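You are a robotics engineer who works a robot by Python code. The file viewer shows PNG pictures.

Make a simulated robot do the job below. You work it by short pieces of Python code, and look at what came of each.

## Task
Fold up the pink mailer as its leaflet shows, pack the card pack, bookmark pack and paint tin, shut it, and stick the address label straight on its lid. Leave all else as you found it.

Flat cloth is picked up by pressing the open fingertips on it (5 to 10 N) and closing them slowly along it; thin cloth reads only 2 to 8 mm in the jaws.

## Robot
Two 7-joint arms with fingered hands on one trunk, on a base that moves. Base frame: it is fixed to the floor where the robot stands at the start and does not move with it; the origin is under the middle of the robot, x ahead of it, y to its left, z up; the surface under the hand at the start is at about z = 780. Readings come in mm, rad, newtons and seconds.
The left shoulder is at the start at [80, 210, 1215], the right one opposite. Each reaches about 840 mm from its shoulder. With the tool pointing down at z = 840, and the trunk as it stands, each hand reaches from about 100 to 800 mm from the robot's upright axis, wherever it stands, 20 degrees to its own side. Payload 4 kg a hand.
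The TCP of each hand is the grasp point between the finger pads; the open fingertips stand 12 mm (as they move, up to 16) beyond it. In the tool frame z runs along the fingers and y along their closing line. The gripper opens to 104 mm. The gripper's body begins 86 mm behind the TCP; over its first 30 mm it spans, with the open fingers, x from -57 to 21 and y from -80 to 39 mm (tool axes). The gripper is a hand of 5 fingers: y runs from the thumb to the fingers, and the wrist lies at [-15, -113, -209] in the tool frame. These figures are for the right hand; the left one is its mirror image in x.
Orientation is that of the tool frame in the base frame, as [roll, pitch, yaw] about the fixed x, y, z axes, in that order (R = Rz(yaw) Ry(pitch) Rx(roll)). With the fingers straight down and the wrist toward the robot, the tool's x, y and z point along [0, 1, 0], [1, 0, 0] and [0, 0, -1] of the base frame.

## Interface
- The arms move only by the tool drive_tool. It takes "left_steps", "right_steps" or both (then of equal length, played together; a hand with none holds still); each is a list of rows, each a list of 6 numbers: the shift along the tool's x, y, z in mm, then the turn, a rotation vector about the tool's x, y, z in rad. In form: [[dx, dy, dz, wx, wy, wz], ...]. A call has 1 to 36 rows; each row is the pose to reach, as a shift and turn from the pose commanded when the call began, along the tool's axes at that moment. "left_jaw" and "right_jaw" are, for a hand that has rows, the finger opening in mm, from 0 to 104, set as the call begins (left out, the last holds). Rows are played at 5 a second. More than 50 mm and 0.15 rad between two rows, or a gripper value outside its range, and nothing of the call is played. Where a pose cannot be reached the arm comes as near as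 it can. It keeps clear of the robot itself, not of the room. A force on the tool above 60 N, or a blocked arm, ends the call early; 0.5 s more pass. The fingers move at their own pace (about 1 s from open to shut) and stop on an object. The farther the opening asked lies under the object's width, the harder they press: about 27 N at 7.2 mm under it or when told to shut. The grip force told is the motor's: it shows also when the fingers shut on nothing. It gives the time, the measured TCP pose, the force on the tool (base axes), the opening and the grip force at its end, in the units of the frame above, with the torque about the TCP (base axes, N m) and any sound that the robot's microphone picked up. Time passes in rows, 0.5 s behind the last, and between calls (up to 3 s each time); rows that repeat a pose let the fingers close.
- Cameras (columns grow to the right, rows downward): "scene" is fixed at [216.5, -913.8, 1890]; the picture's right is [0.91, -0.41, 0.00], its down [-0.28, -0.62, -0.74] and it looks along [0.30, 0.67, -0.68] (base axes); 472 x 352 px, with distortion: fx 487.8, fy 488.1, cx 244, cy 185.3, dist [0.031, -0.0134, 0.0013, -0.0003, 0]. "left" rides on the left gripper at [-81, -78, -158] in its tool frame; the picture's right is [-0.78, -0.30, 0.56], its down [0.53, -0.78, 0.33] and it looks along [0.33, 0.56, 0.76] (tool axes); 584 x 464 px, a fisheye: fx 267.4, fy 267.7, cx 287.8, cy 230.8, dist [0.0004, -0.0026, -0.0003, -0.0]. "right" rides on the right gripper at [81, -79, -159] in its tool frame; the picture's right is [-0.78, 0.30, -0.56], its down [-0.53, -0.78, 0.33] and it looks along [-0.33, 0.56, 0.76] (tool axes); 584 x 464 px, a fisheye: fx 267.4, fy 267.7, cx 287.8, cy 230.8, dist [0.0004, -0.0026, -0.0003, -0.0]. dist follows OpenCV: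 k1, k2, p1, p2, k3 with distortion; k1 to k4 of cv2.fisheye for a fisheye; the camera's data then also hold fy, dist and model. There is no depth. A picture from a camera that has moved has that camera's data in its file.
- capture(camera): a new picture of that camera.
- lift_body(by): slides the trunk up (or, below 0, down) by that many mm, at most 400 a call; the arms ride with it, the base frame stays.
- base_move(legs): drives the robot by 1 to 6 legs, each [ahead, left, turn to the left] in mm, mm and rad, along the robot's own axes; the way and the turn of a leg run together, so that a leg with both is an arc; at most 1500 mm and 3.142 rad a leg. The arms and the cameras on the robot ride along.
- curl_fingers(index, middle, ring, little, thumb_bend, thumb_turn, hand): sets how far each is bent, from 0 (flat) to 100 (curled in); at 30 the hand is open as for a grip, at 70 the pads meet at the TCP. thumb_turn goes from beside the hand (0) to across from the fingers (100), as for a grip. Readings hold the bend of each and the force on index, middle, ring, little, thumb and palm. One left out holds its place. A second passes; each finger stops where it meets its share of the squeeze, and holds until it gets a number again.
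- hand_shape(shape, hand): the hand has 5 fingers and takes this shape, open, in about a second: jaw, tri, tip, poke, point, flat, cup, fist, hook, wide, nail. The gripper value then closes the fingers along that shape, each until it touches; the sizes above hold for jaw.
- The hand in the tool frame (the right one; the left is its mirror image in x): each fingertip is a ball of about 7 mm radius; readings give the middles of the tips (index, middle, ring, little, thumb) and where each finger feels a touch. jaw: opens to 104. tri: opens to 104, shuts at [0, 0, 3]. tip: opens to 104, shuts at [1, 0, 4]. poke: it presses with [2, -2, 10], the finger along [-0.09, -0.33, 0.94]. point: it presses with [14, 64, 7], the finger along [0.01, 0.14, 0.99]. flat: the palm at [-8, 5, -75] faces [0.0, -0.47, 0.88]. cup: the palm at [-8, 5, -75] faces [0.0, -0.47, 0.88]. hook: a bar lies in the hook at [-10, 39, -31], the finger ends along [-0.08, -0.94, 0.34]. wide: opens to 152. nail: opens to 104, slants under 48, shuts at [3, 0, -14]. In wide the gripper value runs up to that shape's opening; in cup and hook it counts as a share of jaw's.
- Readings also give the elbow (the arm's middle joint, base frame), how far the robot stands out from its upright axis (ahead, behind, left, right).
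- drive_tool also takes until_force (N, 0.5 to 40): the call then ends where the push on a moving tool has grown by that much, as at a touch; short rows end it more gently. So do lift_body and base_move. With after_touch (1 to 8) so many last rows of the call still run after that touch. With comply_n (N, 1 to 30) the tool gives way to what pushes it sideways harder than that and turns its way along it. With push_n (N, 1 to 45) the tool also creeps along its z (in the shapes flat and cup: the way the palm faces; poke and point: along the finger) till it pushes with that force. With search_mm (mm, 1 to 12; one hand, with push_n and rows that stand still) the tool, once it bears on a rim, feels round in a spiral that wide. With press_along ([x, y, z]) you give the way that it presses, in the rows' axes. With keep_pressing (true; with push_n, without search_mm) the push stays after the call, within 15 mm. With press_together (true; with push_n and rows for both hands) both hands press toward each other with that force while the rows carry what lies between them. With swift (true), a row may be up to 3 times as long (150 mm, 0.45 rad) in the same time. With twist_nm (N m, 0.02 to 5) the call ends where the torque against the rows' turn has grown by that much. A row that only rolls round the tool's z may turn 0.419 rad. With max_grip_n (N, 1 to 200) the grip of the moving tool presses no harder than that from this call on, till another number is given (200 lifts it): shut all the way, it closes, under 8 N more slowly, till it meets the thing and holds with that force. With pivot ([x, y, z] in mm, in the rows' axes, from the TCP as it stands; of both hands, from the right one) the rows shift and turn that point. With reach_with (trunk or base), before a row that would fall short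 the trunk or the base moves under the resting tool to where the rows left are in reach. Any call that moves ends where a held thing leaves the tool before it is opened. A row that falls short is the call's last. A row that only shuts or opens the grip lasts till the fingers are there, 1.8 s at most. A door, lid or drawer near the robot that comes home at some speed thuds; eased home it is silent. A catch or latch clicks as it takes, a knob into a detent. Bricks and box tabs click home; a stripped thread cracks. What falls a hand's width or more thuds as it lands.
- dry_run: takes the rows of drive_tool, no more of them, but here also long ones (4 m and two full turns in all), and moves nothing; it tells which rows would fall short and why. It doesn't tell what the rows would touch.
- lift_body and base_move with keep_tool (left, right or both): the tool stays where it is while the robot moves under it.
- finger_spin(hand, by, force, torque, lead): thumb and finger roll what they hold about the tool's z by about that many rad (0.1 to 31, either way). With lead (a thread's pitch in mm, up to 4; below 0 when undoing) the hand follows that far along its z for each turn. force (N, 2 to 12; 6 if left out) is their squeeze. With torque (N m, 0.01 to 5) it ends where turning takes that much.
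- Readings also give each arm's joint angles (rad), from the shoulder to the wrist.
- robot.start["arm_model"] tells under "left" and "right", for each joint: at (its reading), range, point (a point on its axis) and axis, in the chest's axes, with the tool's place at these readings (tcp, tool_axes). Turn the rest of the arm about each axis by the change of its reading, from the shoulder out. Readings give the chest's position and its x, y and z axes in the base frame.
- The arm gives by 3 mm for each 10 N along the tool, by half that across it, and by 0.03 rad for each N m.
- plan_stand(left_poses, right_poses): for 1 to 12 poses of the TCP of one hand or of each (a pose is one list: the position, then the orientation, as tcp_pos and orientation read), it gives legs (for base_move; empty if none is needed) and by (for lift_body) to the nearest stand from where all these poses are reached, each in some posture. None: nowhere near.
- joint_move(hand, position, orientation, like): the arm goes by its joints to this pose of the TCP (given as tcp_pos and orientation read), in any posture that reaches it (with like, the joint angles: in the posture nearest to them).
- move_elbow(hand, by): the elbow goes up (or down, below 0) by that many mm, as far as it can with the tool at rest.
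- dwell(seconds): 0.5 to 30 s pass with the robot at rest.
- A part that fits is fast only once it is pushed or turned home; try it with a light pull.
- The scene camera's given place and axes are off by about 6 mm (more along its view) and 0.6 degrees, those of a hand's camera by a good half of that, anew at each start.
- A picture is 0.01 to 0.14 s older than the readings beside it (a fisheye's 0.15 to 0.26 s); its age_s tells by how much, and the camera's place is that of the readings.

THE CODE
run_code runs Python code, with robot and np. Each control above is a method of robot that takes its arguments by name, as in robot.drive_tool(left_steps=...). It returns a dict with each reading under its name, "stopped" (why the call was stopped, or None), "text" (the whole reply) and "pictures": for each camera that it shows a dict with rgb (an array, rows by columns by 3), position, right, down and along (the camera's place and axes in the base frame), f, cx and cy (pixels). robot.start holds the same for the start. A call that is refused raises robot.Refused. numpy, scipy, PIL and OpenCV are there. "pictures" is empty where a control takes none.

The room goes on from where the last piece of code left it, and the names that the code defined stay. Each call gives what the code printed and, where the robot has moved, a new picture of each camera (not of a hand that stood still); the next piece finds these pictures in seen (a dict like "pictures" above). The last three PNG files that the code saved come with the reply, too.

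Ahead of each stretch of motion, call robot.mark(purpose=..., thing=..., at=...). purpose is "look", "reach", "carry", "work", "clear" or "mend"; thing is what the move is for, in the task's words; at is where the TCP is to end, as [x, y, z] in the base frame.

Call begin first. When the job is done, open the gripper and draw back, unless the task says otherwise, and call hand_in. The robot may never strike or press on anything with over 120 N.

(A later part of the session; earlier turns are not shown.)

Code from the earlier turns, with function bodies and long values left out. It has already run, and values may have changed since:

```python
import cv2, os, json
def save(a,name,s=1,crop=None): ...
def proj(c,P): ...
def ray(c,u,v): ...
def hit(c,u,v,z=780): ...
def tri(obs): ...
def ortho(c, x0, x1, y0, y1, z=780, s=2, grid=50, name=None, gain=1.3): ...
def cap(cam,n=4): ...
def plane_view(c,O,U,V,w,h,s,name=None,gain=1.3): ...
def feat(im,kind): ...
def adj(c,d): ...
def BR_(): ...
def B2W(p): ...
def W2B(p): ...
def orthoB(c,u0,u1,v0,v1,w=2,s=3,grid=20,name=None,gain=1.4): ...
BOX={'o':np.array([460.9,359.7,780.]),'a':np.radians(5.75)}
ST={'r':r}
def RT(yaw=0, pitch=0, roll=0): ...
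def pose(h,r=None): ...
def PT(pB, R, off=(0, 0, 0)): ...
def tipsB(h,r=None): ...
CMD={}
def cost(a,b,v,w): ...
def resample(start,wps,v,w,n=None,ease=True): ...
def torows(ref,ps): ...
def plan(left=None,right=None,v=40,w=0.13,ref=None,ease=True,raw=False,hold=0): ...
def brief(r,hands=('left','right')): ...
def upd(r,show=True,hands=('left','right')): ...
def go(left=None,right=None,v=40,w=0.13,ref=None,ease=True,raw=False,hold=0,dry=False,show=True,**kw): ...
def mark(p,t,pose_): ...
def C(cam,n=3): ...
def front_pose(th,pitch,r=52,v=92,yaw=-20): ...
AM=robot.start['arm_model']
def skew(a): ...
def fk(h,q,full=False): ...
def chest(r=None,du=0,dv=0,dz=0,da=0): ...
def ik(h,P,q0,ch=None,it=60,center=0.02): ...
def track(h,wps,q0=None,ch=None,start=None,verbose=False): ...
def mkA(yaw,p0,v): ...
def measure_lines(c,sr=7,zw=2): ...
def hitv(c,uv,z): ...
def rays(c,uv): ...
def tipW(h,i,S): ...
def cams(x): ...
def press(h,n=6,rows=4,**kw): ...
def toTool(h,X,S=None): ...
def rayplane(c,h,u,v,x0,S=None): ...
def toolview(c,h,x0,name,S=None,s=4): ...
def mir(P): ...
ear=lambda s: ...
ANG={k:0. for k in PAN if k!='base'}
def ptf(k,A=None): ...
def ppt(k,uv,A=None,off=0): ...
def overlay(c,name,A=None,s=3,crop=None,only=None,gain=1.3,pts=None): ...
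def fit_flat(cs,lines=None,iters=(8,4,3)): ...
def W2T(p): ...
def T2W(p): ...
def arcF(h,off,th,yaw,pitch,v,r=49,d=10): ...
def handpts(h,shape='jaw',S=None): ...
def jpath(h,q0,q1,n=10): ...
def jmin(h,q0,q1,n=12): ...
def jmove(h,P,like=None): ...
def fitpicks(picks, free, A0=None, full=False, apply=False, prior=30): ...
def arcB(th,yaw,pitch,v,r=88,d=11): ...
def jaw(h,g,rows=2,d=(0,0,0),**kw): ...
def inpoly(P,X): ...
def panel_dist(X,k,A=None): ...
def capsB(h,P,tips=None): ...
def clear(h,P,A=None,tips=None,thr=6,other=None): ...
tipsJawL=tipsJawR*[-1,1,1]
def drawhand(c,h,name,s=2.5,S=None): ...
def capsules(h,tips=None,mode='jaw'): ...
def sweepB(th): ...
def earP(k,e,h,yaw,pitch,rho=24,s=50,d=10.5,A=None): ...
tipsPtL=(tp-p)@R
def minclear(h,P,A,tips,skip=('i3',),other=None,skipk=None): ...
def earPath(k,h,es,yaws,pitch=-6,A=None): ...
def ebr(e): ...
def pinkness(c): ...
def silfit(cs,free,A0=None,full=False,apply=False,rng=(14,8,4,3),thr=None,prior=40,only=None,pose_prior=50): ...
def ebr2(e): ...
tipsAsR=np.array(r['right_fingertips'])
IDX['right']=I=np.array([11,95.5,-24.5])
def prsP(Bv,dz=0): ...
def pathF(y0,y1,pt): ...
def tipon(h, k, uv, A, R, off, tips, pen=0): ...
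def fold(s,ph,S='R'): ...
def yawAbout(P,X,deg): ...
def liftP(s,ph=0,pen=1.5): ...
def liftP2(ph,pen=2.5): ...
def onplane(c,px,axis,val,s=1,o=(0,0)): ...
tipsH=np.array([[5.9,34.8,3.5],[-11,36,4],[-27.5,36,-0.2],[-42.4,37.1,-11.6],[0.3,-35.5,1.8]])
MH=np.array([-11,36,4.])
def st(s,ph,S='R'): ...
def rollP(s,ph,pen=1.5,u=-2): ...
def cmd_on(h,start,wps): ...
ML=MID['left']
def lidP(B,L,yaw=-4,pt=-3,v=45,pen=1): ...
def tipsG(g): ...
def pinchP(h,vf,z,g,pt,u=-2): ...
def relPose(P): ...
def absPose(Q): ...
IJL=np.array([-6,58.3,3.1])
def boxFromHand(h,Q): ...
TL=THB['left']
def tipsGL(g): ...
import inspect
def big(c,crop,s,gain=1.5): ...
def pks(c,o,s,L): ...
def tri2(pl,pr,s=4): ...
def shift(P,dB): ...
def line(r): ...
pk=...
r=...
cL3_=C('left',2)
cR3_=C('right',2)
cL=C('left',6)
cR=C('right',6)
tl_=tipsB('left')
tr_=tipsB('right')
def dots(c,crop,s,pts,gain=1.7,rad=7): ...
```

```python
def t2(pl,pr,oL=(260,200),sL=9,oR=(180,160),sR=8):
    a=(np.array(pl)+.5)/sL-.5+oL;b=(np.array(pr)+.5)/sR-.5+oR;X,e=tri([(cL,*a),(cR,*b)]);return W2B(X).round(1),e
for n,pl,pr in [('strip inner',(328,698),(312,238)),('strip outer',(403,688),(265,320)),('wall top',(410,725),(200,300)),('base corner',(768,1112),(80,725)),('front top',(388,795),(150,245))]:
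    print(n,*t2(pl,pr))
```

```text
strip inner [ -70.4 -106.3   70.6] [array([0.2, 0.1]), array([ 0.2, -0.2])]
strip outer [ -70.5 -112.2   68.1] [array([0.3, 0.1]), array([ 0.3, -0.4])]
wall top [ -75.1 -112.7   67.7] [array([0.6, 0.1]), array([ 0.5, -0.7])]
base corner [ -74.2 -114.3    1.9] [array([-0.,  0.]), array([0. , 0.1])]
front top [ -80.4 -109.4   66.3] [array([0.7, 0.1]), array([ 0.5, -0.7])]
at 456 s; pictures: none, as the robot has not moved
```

```python
CMD['left']=pose('left')
mark('work','front wall upright and top strip pressed flat',shift(CMD['left'],[5.5,0,-4]))
r=go(left=[shift(CMD['left'],[5.5,-0.3,0])],v=3,ease=False,ref=dict(CMD),show=False);line(r);print(r['left_finger forces'],tipsB('left')[4].round(1))
for d in (8,7,7):
    if r['stopped']: break
    r=go(left=[shift(CMD['left'],[0,0,-d])],v=3,ease=False,ref=dict(CMD),show=False);line(r);print(r['left_finger forces'],tipsB('left')[4].round(1))
    if any('sound' in k or 'heard' in k for k in r): break
print([l for l in r['text'].split('\n') if not l.startswith(('left_','right_'))])
cL=C('left',2);cR=C('right',2)
save(big(cL,(260,200,370,340),9,1.7),'l.png');save(big(cR,(180,160,320,320),8),'r.png')
```

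```text
457.0 None gap 5.3 ff [1.4, 1.3, 0.3, 0.0, 3.0, 0.0] idx [  -8.5 -104.    21.6] mid [   7.8 -104.3   18.3] th [  -4.4 -125.8   19.6] FR [ 1.1 -0.6 -0.3] | L [ -47.6 -109.5   80.9] 0.0 [-1.7 -0.1  0.5] {}
[0.0, 0.0, 0.0, 0.0, 1.4, 0.0] [ -84.5 -104.8   62.2]
458.1 None gap 5.8 ff [1.5, 1.3, 0.1, 0.1, 4.1, 0.0] idx [  -8.8 -103.9   21.2] mid [   7.6 -104.2   17.9] th [  -3.8 -124.5   18.8] FR [ 1.8 -1.1 -1.3] | L [ -46.6 -109.9   78.4] 9.1 [-4.4  1.9  8.1] {}
[9.1, 0.1, 0.0, 0.1, 1.5, 0.0] [ -83.2 -105.3   59.1]
459.2 None gap 5.4 ff [1.7, 1.7, 0.2, 0.0, 5.0, 0.0] idx [  -9.  -104.2   21.2] mid [   6.5 -104.3   18.2] th [  -4.  -124.9   18.8] FR [ 2.5 -1.9 -1.9] | L [ -47.9 -108.9   76.6] 18.8 [-6.3  2.2 18.9] {}
[18.8, 0.0, 0.0, 0.1, 0.4, 0.2] [ -80.8 -104.7   60.1]
460.3 None gap 4.9 ff [2.2, 1.6, 0.1, 0.0, 5.6, 0.0] idx [ -10.1 -103.5   21.1] mid [   6.5 -102.3   18.6] th [  -4.8 -122.9   19.4] FR [ 4.4 -1.9 -2.6] | L [ -48.7 -108.2   78.9] 29.7 [-10.7   3.   30.1] {'heard': 'click, click'}
[29.7, 0.0, 0.1, 0.0, 0.0, 0.0] [ -86.  -104.8   56.1]
['clock: 460.3', "left joints allow a turn about the tool's z of: [2.967, -1.745]", 'trunk travel left (down, up): [-463.0, 377.0]', 'robot x, y, heading: [-52.5, 613.5, 0.099]', 'stands out: [509.0, 270.0, 282.0, 533.0]', 'chest position: [-48.0, 617.4, 1089.7]', 'chest axes: [[0.9948, 0.102, 0.0007], [-0.102, 0.9948, -0.0006], [-0.0007, 0.0005, 1.0]]', 'heard: click, click']
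at 460 s; pictures: scene, left, l.png, r.png
```

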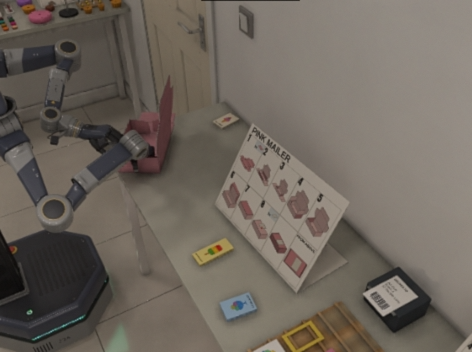

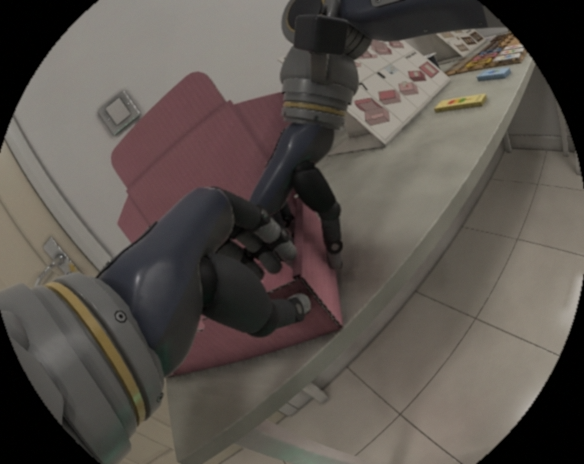

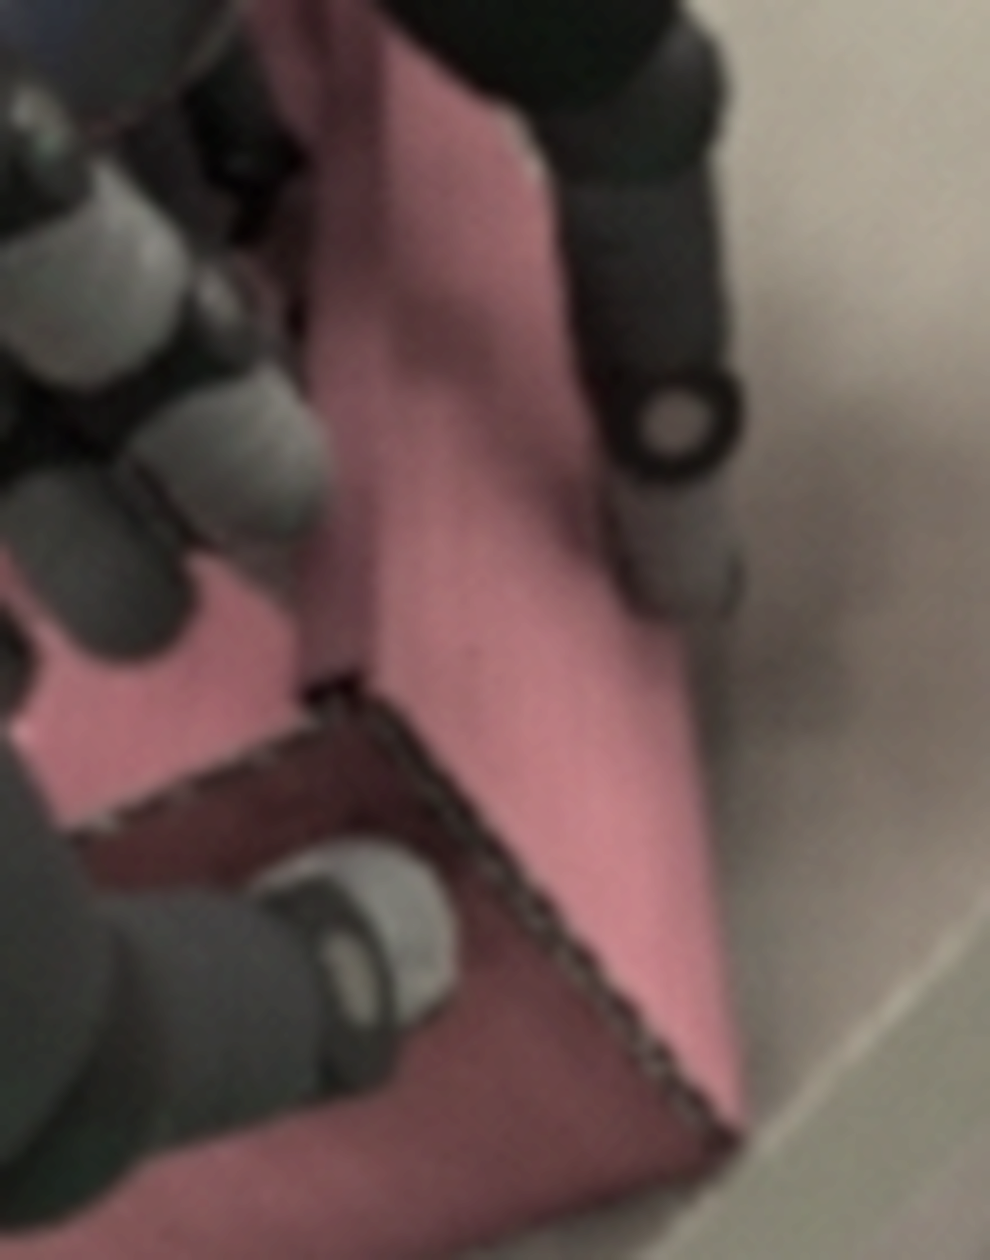

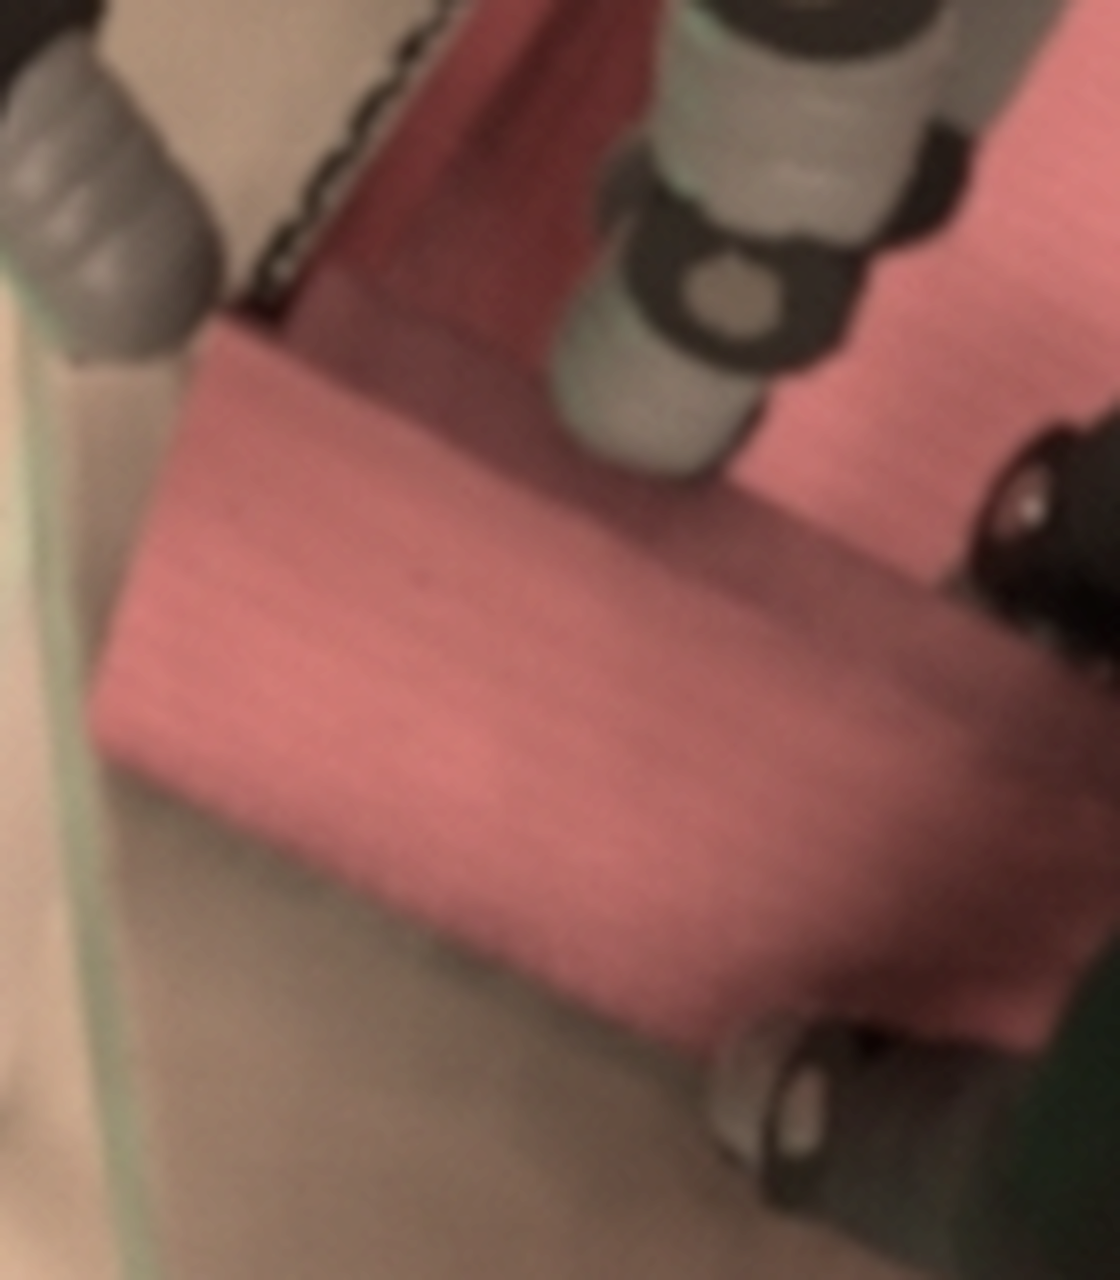

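```python
Pup=shift(CMD['left'],[-4,0,24]);Pup2=shift(CMD['left'],[-14,8,48])
mark('clear','right side wall, locked',Pup2)
r=go(left=[Pup,Pup2],v=7,ref=dict(CMD),show=False);line(r)
r=go(right=[shift(CMD['right'],[0,0,6])],v=4,ease=False,ref=dict(CMD),right_jaw=36,show=False);line(r)
cL=C('left',3);cR=C('right',3)
save(big(cL,(90,50,400,400),3,1.6),'l.png');save(big(cR,(170,70,450,370),4),'r.png')
```

```text
462.6 None gap 4.7 ff [3.2, 2.5, 0.5, 0.0, 6.1, 0.0] idx [  -8.2 -101.1   21.3] mid [   6.9 -101.9   18.6] th [  -4.7 -122.7   20.8] FR [-0.6  0.1  0. ] | L [ -60.9 -100.1  107.9] 0.0 [-0.5  0.6  0.1] {}
463.5 None gap 38.2 ff [0.1, 0.0, 0.0, 0.0, 0.0, 0.0] idx [ -8.7 -87.3  26.9] mid [  7.7 -87.   24.9] th [  -5.9 -138.2   24. ] FR [ 0.7 -0.8 -0.4] | L [ -60.8 -100.2  107.4] 0.1 [-0.9 -0.2  0.8] {}
at 463 s; pictures: scene, right, left, l.png, r.png
```

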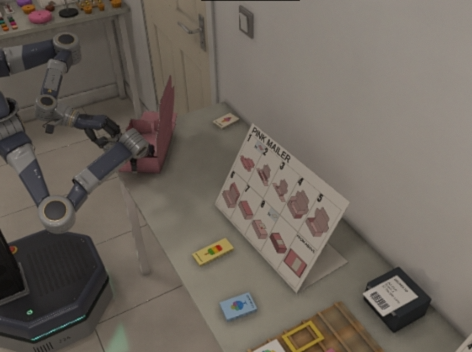

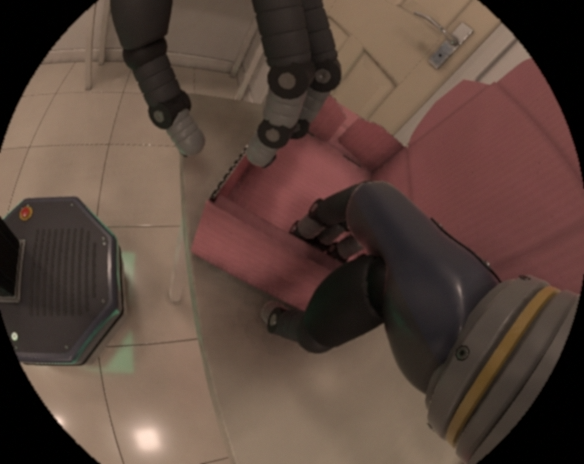

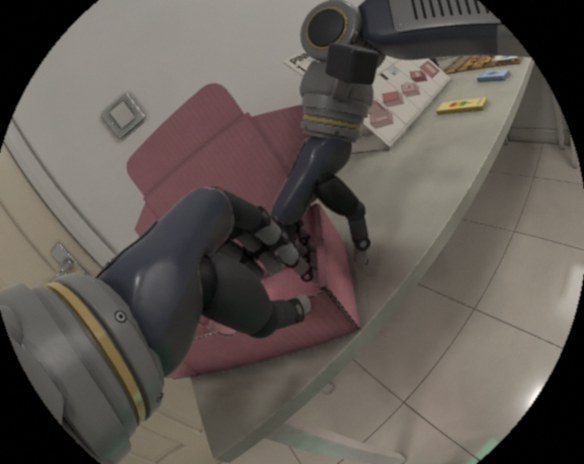

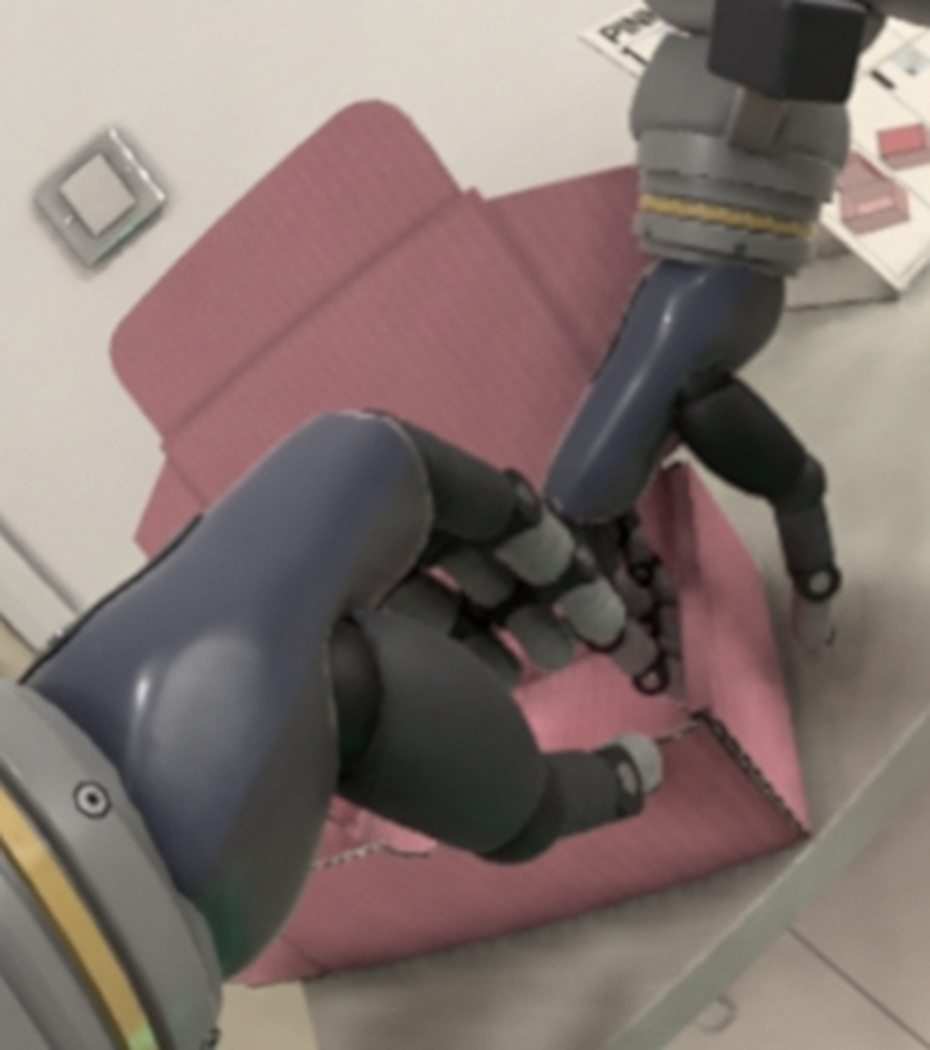

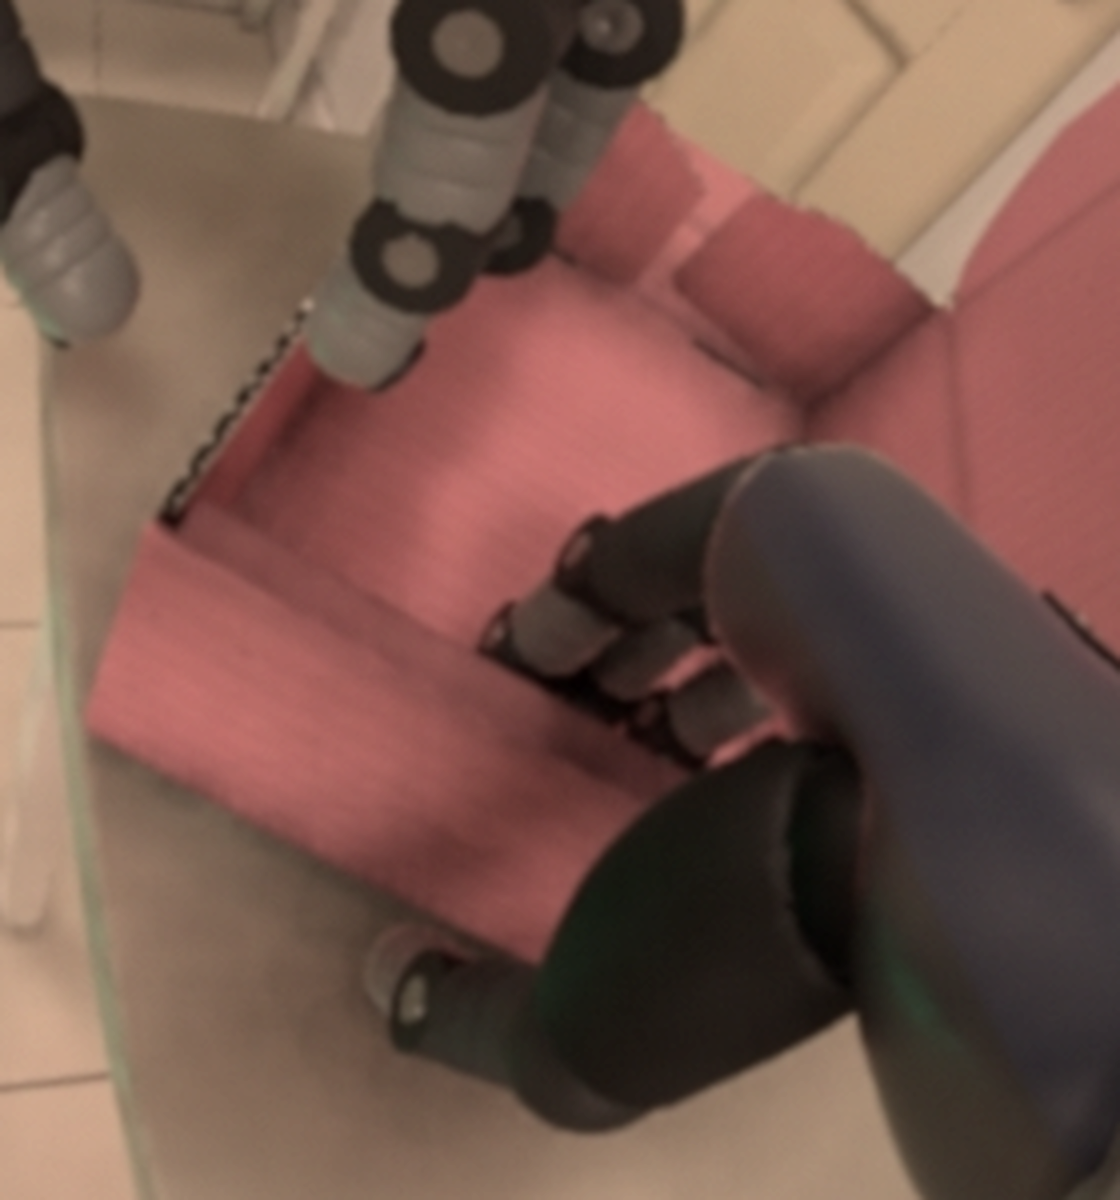

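```python
ANG.update({'sR':90,'rR':90,'iR':90,'F':90,'B':86,'L':-2})
pk=pks(cR,(170,70),4,[('base',(-74.4,-116),(88,718)),('base',(74.4,112.5),(805,408)),('B',(142.7,112.5),(935,305)),('sR',(-74.6,-183.5),(155,522))])+\
   pks(cL,(90,50),3,[('base',(-74.4,-116),(808,830)),('L',(287.7,104.5),(161,445)),('L',(287.7,-104.5),(474,189)),('sR',(-74.6,-183.5),(706,712)),('F',(-132,0),(415,853)),('base',(-74.4,116),(325,973)),('base',(74.4,-116),(760,575))])
A,R,t=fitpicks(pk,['F','B','L','sR','eFL','eBL'],apply=True)
print(W2T(BOX['o']),np.degrees(BOX['a'])-5.81)
overlay(cR,'r.png',s=4,crop=(170,70,450,370));overlay(cL,'l.png',s=3,crop=(90,50,400,400))
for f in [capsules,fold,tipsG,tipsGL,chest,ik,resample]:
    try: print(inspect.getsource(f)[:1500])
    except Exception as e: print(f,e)
print(tipsJawL,tipsH,tipsAsR,tipsPtL,I,MH,IJL,ML,TL)
```

```text
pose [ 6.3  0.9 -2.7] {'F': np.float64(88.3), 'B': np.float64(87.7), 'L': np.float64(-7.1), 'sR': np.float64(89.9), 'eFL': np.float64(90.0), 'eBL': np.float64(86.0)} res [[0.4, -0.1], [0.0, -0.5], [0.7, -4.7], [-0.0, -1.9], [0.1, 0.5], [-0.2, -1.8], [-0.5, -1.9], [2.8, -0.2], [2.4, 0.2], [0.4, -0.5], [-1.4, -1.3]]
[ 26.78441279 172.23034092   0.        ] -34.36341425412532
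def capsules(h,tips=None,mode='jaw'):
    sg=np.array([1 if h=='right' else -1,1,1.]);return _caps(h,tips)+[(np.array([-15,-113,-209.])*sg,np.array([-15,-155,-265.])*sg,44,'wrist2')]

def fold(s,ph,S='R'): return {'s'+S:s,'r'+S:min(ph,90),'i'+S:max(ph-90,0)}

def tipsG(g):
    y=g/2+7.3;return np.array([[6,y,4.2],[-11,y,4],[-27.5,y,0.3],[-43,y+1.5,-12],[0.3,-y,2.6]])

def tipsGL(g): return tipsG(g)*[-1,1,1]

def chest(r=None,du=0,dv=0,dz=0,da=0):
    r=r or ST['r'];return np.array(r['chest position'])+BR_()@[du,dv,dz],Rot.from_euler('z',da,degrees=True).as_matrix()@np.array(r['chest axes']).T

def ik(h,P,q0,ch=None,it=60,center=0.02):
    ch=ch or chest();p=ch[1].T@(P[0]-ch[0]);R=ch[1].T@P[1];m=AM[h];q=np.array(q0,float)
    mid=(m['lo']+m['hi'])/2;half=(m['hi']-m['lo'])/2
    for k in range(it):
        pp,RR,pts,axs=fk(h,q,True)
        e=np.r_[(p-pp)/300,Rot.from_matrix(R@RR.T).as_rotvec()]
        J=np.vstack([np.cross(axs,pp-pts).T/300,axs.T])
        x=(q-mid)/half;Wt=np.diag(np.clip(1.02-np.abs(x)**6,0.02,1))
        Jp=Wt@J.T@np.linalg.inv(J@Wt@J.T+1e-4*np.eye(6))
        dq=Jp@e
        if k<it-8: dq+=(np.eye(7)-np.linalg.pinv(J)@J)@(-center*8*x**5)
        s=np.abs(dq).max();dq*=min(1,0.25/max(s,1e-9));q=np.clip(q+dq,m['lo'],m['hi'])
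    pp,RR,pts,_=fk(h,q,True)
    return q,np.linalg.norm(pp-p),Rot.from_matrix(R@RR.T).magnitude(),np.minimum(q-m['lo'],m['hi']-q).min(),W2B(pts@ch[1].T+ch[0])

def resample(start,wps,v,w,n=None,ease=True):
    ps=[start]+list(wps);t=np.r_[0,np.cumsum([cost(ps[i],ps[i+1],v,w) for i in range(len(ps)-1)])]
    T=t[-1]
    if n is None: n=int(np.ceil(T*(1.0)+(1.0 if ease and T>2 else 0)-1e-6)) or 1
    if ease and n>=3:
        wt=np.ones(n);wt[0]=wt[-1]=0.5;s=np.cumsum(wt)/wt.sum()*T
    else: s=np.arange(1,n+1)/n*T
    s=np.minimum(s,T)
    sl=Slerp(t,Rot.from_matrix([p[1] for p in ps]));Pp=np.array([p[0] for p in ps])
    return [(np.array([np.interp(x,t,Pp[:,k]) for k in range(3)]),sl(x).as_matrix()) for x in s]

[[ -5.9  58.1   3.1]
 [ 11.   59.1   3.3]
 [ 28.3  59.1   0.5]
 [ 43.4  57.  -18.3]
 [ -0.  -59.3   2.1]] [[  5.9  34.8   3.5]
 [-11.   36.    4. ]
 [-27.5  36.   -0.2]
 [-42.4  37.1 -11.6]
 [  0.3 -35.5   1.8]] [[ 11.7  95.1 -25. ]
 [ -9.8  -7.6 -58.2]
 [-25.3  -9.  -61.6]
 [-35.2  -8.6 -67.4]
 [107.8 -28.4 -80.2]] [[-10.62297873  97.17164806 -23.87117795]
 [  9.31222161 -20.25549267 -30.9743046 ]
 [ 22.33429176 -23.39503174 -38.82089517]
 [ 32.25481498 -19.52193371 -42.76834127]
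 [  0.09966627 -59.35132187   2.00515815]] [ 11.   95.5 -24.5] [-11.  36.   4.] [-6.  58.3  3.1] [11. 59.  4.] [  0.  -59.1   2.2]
at 463 s; pictures: r.png, l.png
```

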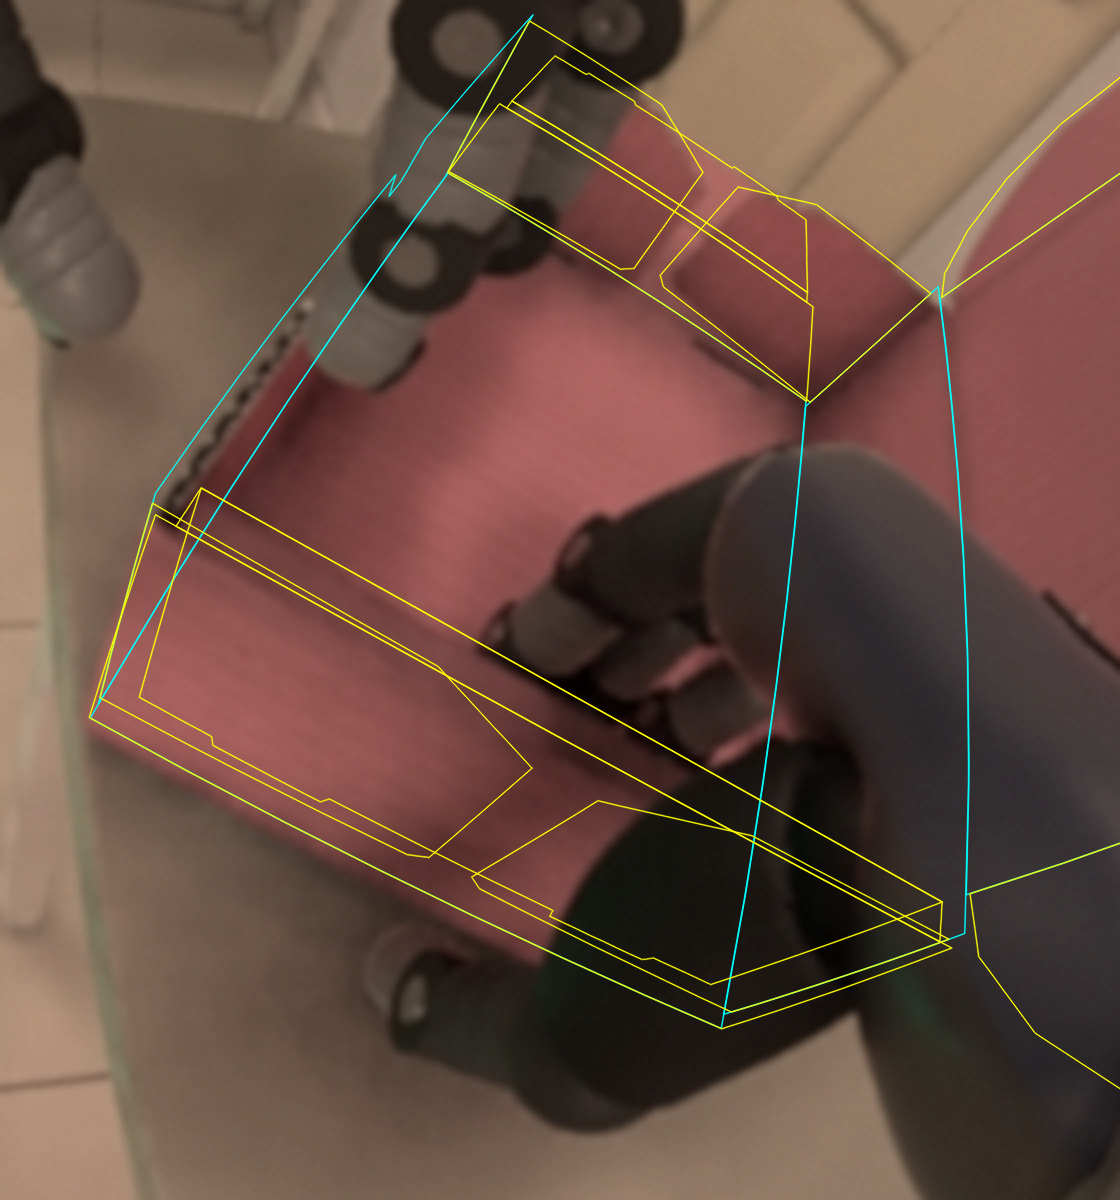

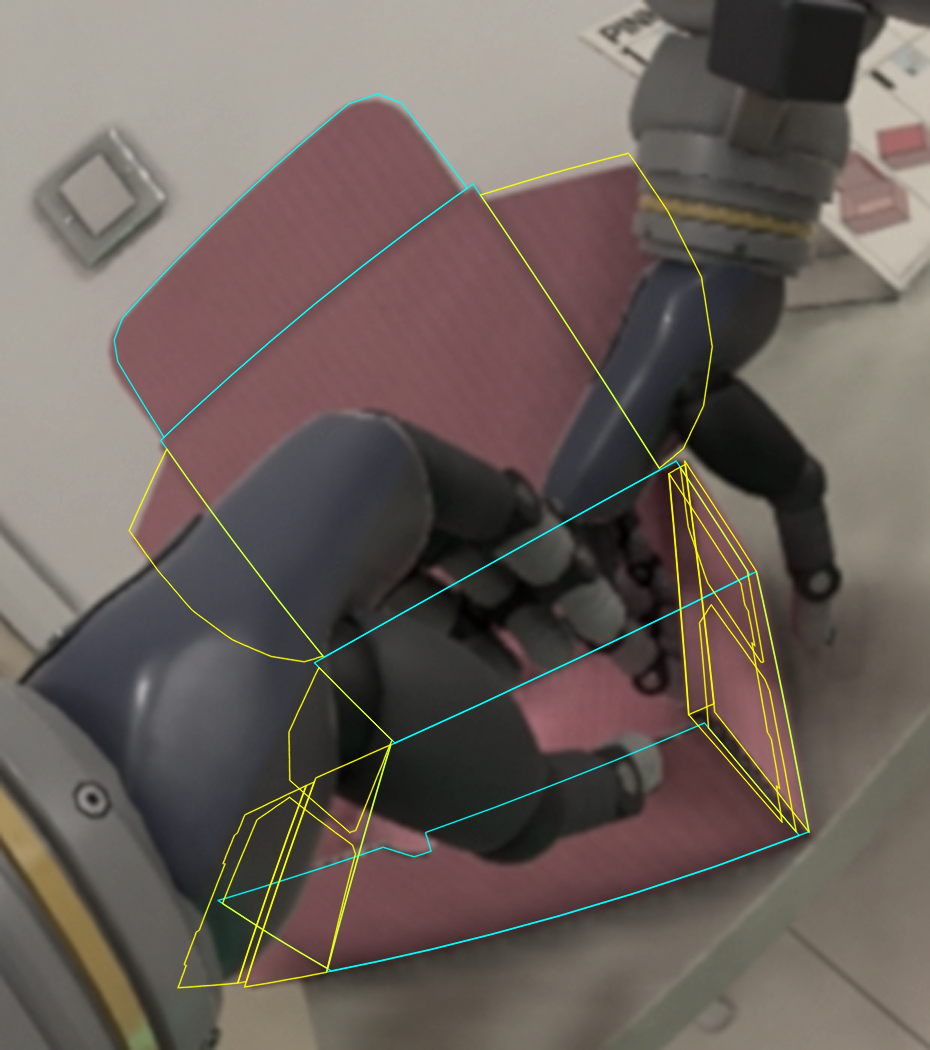

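```python
ZT=1.3
ANG.update({'F':89.5,'B':86,'L':-5,'sR':90})
CUR=dict(BOX)
def setboxT(u,v,yaw):
    o=T2W([u,v,0]);BOX['o']=np.array([o[0],o[1],780.5]);BOX['a']=np.radians(5.81+yaw)
def stL(s,ph):
    a=min(.55*ph,75+ph/20);return {'sL':s,'rL':a,'iL':ph-a}
def leftP(s,ph,d,yaw,pt,g,u=-2,roll=0,pen=1.):
    T=tipsGL(g) if g<100 else tipsJawL
    return tipon('left','iL',(u,191.5+d),{**ANG,**stL(s,ph)},RT(yaw,pt,roll),T[1],T,pen)
setboxT(0,185,10)
for g in (104,80,58):
  for pt in (50,60,70,80):
    P,d,n=leftP(0,0,50,-85,pt,g);T=tipsGL(g) if g<100 else tipsJawL
    q,ep,er,mg,pts=ik('left',P,ST['r']['left_joint angles'])
    print(g,pt,d,n,W2B(P[0]).round(),clear('left',P,{**ANG,**stL(0,0)},T,thr=3),'ik',round(ep,1),round(er,2),round(mg,2),q.round(2),pts[3].round(),pts[5].round())
print(AM['left']['lo'],AM['left']['hi'])
BOX.update(CUR)
```

```text
104 50 36.3 m2 [-16. 281. -78.] {'iL:m2': -1, 'iL:r2': 3} ik 111.6 0.57 0.0 [ 0.86  1.39 -2.57  1.29 -2.26 -1.29  3.  ] [-111.  593.  267.] [  4. 481.  13.]
104 60 30.2 m2 [-16. 273. -78.] {'iL:m2': -1, 'iL:r2': 2} ik 99.2 0.58 0.0 [ 0.85  1.24 -2.57  1.12 -2.26 -1.47  3.  ] [-115.  585.  224.] [  3. 486. -34.]
104 70 25.8 m2 [-15. 264. -79.] {'iL:m2': -1, 'iL:m3': 2, 'iL:r2': 2} ik 83.0 0.59 0.0 [ 0.8   1.08 -2.57  0.92 -2.23 -1.66  3.  ] [-120.  565.  180.] [ -1. 483. -84.]
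104 80 22.2 m2 [-14. 254. -79.] {'iL:m2': -1, 'iL:m3': 0, 'iL:r2': 2} ik 63.2 0.62 0.0 [ 0.71  0.92 -2.57  0.69 -2.16 -1.86  3.  ] [-126.  533.  138.] [  -9.  472. -133.]
80 50 45.8 m1 [-16. 274. -78.] {'iL:m1': -1, 'iL:m2': 0} ik 109.5 0.56 0.0 [ 0.84  1.38 -2.57  1.3  -2.24 -1.28  3.  ] [-108.  589.  266.] [  4. 474.  12.]
80 60 36.5 m2 [-15. 268. -74.] {'iL:m2': -1, 'iL:r2': 2} ik 98.0 0.57 0.0 [ 0.84  1.25 -2.57  1.14 -2.25 -1.46  3.  ] [-113.  583.  227.] [  3. 480. -30.]
80 70 30.5 m2 [-15. 260. -72.] {'iL:m2': -1, 'iL:r2': 2} ik 83.4 0.58 0.0 [ 0.8   1.1  -2.57  0.96 -2.22 -1.65  3.  ] [-117.  566.  186.] [ -0. 478. -77.]
80 80 26.1 m2 [-14. 253. -71.] {'iL:m2': -1, 'iL:m3': 2, 'iL:r2': 1, 'iL:r3': 3} ik 65.5 0.61 0.0 [ 0.72  0.95 -2.57  0.74 -2.16 -1.84  3.  ] [-123.  537.  145.] [  -7.  469. -124.]
58 50 54.2 m1 [-15. 267. -78.] {'iL:m1': -1, 'iL:m2': 0, 'iL:r1': 2, 'iL:r2': 3} ik 107.4 0.55 0.0 [ 0.83  1.38 -2.57  1.3  -2.23 -1.27  3.  ] [-105.  586.  265.] [  4. 467.  11.]
58 60 45.0 m1 [-15. 262. -73.] {'iL:m1': -1, 'iL:m2': -1} ik 96.6 0.56 0.0 [ 0.83  1.25 -2.57  1.15 -2.24 -1.45  3.  ] [-110.  580.  228.] [  3. 474. -30.]
58 70 36.5 m2 [-14. 257. -68.] {'iL:m2': -1, 'iL:r2': 3} ik 83.2 0.57 0.0 [ 0.79  1.12 -2.57  0.98 -2.21 -1.64  3.  ] [-115.  565.  190.] [ -0. 474. -73.]
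58 80 30.6 m2 [-14. 251. -64.] {'iL:m2': -1, 'iL:r2': 2} ik 66.8 0.6 0.0 [ 0.72  0.97 -2.57  0.78 -2.15 -1.83  3.  ] [-120.  539.  151.] [  -6.  466. -117.]
[-1.8675  -1.15192 -2.56563  0.03491 -2.86234 -2.00713 -3.00197] [1.8675  2.16421 2.56563 2.56563 2.86234 2.00713 3.00197]
at 463 s; pictures: none, as the robot has not moved
```

```python
tipsFL=np.array([[-11,96,-24.5],[9,102,-21],[28,97,-24],[48,80,-34],[-0.3,-36,2.2]])
def flatP(s,ph,d,yaw,pt,u=-2,roll=0,pen=1.,T=None):
    T=tipsFL if T is None else T
    return tipon('left','iL',(u,191.5+d),{**ANG,**stL(s,ph)},RT(yaw,pt,roll),T[1],T,pen)
KF=[(0,0,-60,20),(20,8,-62,20),(45,12,-70,18),(70,15,-78,15),(88,20,-84,12),(90,50,-86,8),(90,85,-88,2),(89,115,-88,-10)]
for bu,bv,by in [(0,185,0),(0,185,10),(5,170,18)]:
    setboxT(bu,bv,by);q=np.array(ST['r']['left_joint angles']);print(bu,bv,by)
    for s,ph,yw,pt in KF:
        P,d,n=flatP(s,ph,46,yw,pt,u=-15);q,ep,er,mg,pts=ik('left',P,q)
        print(' ',s,ph,d,n,clear('left',P,{**ANG,**stL(s,ph)},tipsFL,thr=3),'ik',round(ep,1),round(er,2),round(mg,2),q.round(2),pts[3].round(),pts[5].round())
BOX.update(CUR)
```

```text
0 185 0
  0 0 38.0 m2 {'iL:m1': -1, 'iL:m2': -1} ik 0.0 0.0 0.41 [ 1.45  1.13 -2.12  1.66 -0.93  0.53  1.66] [-383.  607.  187.] [-143.  472.   66.]
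  20 8 21.2 m2 {'iL:m2': -1, 'iL:m3': 1} ik 0.0 0.0 0.43 [ 1.44  1.29 -2.02  1.78 -0.9   0.58  1.8 ] [-379.  622.  232.] [-135.  476.  134.]
  45 12 12.0 m2 {'iL:i3': 1, 'iL:m2': -1, 'iL:m3': 0} ik 0.0 0.0 0.56 [ 1.31  1.41 -1.85  1.81 -0.91  0.72  1.97] [-339.  623.  263.] [-99. 453. 200.]
  70 15 9.0 m3 {'iL:i3': 1, 'iL:m3': -1} ik 0.0 0.0 0.69 [ 1.11  1.48 -1.72  1.77 -0.94  0.81  2.1 ] [-282.  608.  281.] [-63. 406. 244.]
  88 20 9.0 m3 {'iL:m3': -1} ik 0.0 0.0 0.66 [ 0.93  1.5  -1.67  1.7  -0.98  0.88  2.17] [-235.  584.  287.] [-35. 361. 263.]
  90 50 9.0 m3 {'iL:m3': -1} ik 0.0 0.0 0.64 [ 0.81  1.53 -1.67  1.67 -1.05  0.89  2.27] [-205.  562.  296.] [-26. 322. 269.]
  90 85 9.0 m3 {'iL:i3': 3, 'iL:m3': -1, 'iL:r3': 2} ik 0.0 0.0 0.63 [ 0.69  1.53 -1.67  1.62 -1.15  0.94  2.36] [-180.  538.  297.] [-17. 287. 268.]
  89 115 9.0 m3 {'iL:i3': 1, 'iL:m3': -1, 'iL:r3': 0} ik 0.0 0.0 0.45 [ 0.56  1.58 -1.65  1.58 -1.31  1.09  2.55] [-155.  509.  310.] [-15. 244. 285.]
0 185 10
  0 0 38.0 m2 {'iL:m1': -1, 'iL:m2': -1} ik 0.0 0.0 0.18 [ 1.59  1.21 -2.38  1.9  -0.91  0.16  1.66] [-303.  680.  213.] [-143.  472.   66.]
  20 8 21.2 m2 {'iL:m2': -1, 'iL:m3': 1} ik 0.0 0.0 0.27 [ 1.52  1.45 -2.3   2.06 -0.67  0.15  1.64] [-281.  691.  285.] [-135.  476.  134.]
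  45 12 12.0 m2 {'iL:i3': 1, 'iL:m2': -1, 'iL:m3': 0} ik 0.0 0.0 0.44 [ 1.35  1.68 -2.13  2.1  -0.58  0.24  1.81] [-235.  676.  350.] [-99. 453. 200.]
  70 15 9.0 m3 {'iL:i3': 1, 'iL:m3': -1} ik 0.0 0.0 0.37 [ 1.14  1.8  -1.99  2.04 -0.65  0.34  2.06] [-184.  644.  382.] [-63. 406. 244.]
  88 20 9.0 m3 {'iL:m3': -1} ik 0.0 0.0 0.36 [ 0.96  1.8  -1.92  1.95 -0.77  0.44  2.25] [-143.  615.  382.] [-35. 361. 263.]
  90 50 9.0 m3 {'iL:m3': -1} ik 0.0 0.0 0.32 [ 0.81  1.84 -1.93  1.89 -0.85  0.46  2.4 ] [-115.  581.  394.] [-26. 322. 269.]
  90 85 9.0 m3 {'iL:i3': 3, 'iL:m3': -1, 'iL:r3': 2} ik 0.0 0.0 0.33 [ 0.68  1.84 -1.94  1.82 -0.99  0.54  2.56] [-91. 551. 391.] [-17. 287. 268.]
  89 115 9.0 m3 {'iL:i3': 1, 'iL:m3': -1, 'iL:r3': 0} ik 0.0 0.0 0.16 [ 0.57  1.77 -1.82  1.75 -1.27  0.84  2.84] [-71. 527. 369.] [-15. 244. 285.]
5 170 18
  0 0 38.0 m2 {'iL:m1': -1, 'iL:m2': -1} ik 2.7 0.01 0.0 [ 1.69  1.13 -2.57  2.06 -0.34 -0.15  1.  ] [-233.  729.  192.] [-142.  472.   67.]
  20 8 21.2 m2 {'iL:m2': -1, 'iL:m3': 1} ik 0.0 0.0 0.11 [ 1.57  1.37 -2.46  2.25 -0.28 -0.2   1.17] [-197.  741.  262.] [-135.  476.  134.]
  45 12 12.0 m2 {'iL:i3': 1, 'iL:m2': -1, 'iL:m3': 0} ik 0.0 0.0 0.26 [ 1.32  1.66 -2.22  2.31  0.17 -0.16  1.09] [-131.  714.  345.] [-99. 453. 200.]
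  70 15 9.0 m3 {'iL:i3': 1, 'iL:m3': -1} ik 0.0 0.0 0.24 [ 1.03  1.93 -2.1   2.23  0.58 -0.06  1.01] [-78. 649. 420.] [-63. 406. 244.]
  88 20 9.0 m3 {'iL:m3': -1} ik 0.0 0.0 0.07 [ 0.77  2.1  -2.15  2.11  0.43  0.06  1.34] [-56. 581. 466.] [-35. 361. 263.]
  90 50 9.0 m3 {'iL:m3': -1} ik 0.0 0.0 0.01 [ 0.58  2.16 -2.21  2.02  0.1   0.08  1.8 ] [-46. 533. 482.] [-26. 322. 269.]
  90 85 9.0 m3 {'iL:i3': 3, 'iL:m3': -1, 'iL:r3': 2} ik 0.1 0.0 0.0 [ 0.42  2.16 -2.28  1.92 -0.41  0.15  2.37] [-38. 495. 484.] [-17. 287. 268.]
  89 115 9.0 m3 {'iL:i3': 1, 'iL:m3': -1, 'iL:r3': 0} ik 0.0 0.0 0.01 [ 0.32  2.15 -2.22  1.83 -0.9   0.43  2.92] [-32. 471. 481.] [-15. 244. 285.]
at 463 s; pictures: none, as the robot has not moved
```

```python
def simul(left=None,right=None,tl=None,tr=None,A=None,v=40,w=.13,ref=None,step=1,q0=None,ch=None,skip=(),raw=False,quiet=False):
    refs,out=plan(left,right,v,w,ref,True,raw,0);n=len(list(out.values())[0]);T={'left':tl,'right':tr}
    q={h:np.array((q0 or {}).get(h,ST['r'][h+'_joint angles'])) for h in out}
    for i in range(n):
        P={h:(out[h][i] if h in out else (ref[h] if ref and h in ref else pose(h))) for h in('left','right')};s='%2d'%i
        for h in out:
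            q[h],ep,er,mg,pts=ik(h,P[h],q[h],ch,it=16);o='right' if h=='left' else 'left'
            if i%step==0 or i==n-1:
                s+=' | %s %s %s ik %.0f mg %.2f elb %s'%(h[0],W2B(P[h][0]).round().astype(int).tolist(),minclear(h,P[h],A or ANG,T[h],other=capsB(o,P[o],T[o])),ep+er*300,mg,pts[3].round().astype(int).tolist())
        if len(s)>3 and not quiet: print(s)
    return q,out
setboxT(0,185,0);TGT=dict(BOX)
PL0=PT([-15,285,-28],RT(-62,28),tipsFL[1]);PLa=PT([-110,330,60],RT(-50,24),tipsFL[1])
BOX.update(CUR)
pl=pose('left');pr=pose('right');print(W2B(pl[0]),W2B(pr[0]))
PLb=PT([-150,20,125],RT(5,22,0))
LW=[PLb,PLa,PL0]
RW=[shift(pr,[0,0,66]),PT([-45,-85,102],RT(55,4,5)),PT([-74.4,-22,92],RT(0,2,0)),PT([-74.4,-20,38],RT(0,2,0))]
q,out=simul(LW,RW,tipsGL(58),tipsG(38),v=36,w=.12)
```

```text
[ -82.54968039 -100.04244219  100.8       ] [  -4.38292218 -113.97506259   28.        ]
 0 | l [-91, -85, 104] (20, 'hand') ik 0 mg 0.56 elb [-311, 230, 267] | r [-4, -114, 45] (10, 'iR:i3') ik 0 mg 0.60 elb [-115, -480, 158]
 1 | l [-108, -55, 110] (43, 'hand') ik 0 mg 0.47 elb [-336, 255, 256] | r [-4, -114, 78] (12, 'iR:m3') ik 0 mg 0.62 elb [-104, -481, 175]
 2 | l [-125, -25, 116] (53, 'F:m3') ik 0 mg 0.39 elb [-364, 278, 251] | r [-8, -111, 95] (21, 'rR:t3') ik 0 mg 0.61 elb [-102, -485, 182]
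 3 | l [-141, 5, 122] (63, 'F:i3') ik 0 mg 0.32 elb [-394, 299, 251] | r [-15, -106, 96] (18, 'rR:t3') ik 0 mg 0.58 elb [-108, -490, 181]
 4 | l [-162, 30, 119] (70, 'F:i3') ik 0 mg 0.24 elb [-436, 318, 245] | r [-22, -101, 98] (16, 'rR:t3') ik 0 mg 0.56 elb [-112, -494, 181]
 5 | l [-187, 51, 106] (80, 'F:i3') ik 0 mg 0.17 elb [-497, 332, 230] | r [-29, -96, 99] (16, 'rR:t3') ik 0 mg 0.52 elb [-113, -495, 182]
 6 | l [-212, 71, 93] (84, 'table:t3') ik 0 mg 0.12 elb [-568, 334, 226] | r [-36, -91, 100] (17, 'rR:t3') ik 0 mg 0.44 elb [-110, -494, 185]
 7 | l [-236, 92, 80] (87, 'table:i3') ik 0 mg 0.10 elb [-639, 322, 239] | r [-43, -86, 102] (18, 'rR:t3') ik 0 mg 0.38 elb [-103, -490, 190]
 8 | l [-261, 113, 67] (88, 'table:i3') ik 0 mg 0.12 elb [-695, 302, 268] | r [-48, -79, 101] (19, 'rR:t3') ik 0 mg 0.34 elb [-88, -479, 199]
 9 | l [-286, 133, 54] (99, '') ik 0 mg 0.16 elb [-732, 280, 299] | r [-51, -72, 100] (20, 'F:t3') ik 0 mg 0.32 elb [-71, -462, 211]
10 | l [-311, 154, 41] (99, '') ik 0 mg 0.18 elb [-754, 260, 325] | r [-54, -65, 99] (19, 'F:t3') ik 0 mg 0.31 elb [-52, -441, 228]
11 | l [-336, 175, 28] (99, '') ik 0 mg 0.12 elb [-765, 246, 343] | r [-58, -57, 98] (18, 'F:t3') ik 0 mg 0.32 elb [-35, -416, 249]
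12 | l [-361, 195, 15] (99, '') ik 0 mg 0.08 elb [-770, 237, 354] | r [-61, -50, 96] (18, 'F:t3') ik 0 mg 0.35 elb [-21, -386, 272]
13 | l [-385, 216, 2] (99, '') ik 0 mg 0.06 elb [-773, 233, 358] | r [-65, -43, 95] (19, 'F:t3') ik 0 mg 0.34 elb [-12, -355, 297]
14 | l [-369, 226, -18] (99, '') ik 0 mg 0.13 elb [-762, 251, 328] | r [-68, -36, 94] (20, 'F:t3') ik 0 mg 0.29 elb [-8, -324, 321]
15 | l [-343, 233, -40] (99, '') ik 0 mg 0.21 elb [-742, 271, 295] | r [-71, -28, 93] (21, 'F:t3') ik 0 mg 0.26 elb [-9, -294, 341]
16 | l [-317, 240, -62] (99, '') ik 0 mg 0.25 elb [-720, 285, 262] | r [-74, -22, 88] (20, 'F:t3') ik 0 mg 0.24 elb [-13, -268, 353]
17 | l [-291, 248, -84] (99, '') ik 0 mg 0.31 elb [-696, 293, 229] | r [-74, -21, 55] (15, 'F:t3') ik 0 mg 0.28 elb [-11, -261, 335]
18 | l [-278, 251, -94] (99, '') ik 0 mg 0.37 elb [-685, 292, 208] | r [-74, -20, 38] (15, 'F:t3') ik 0 mg 0.29 elb [-10, -259, 322]
at 463 s; pictures: none, as the robot has not moved
```

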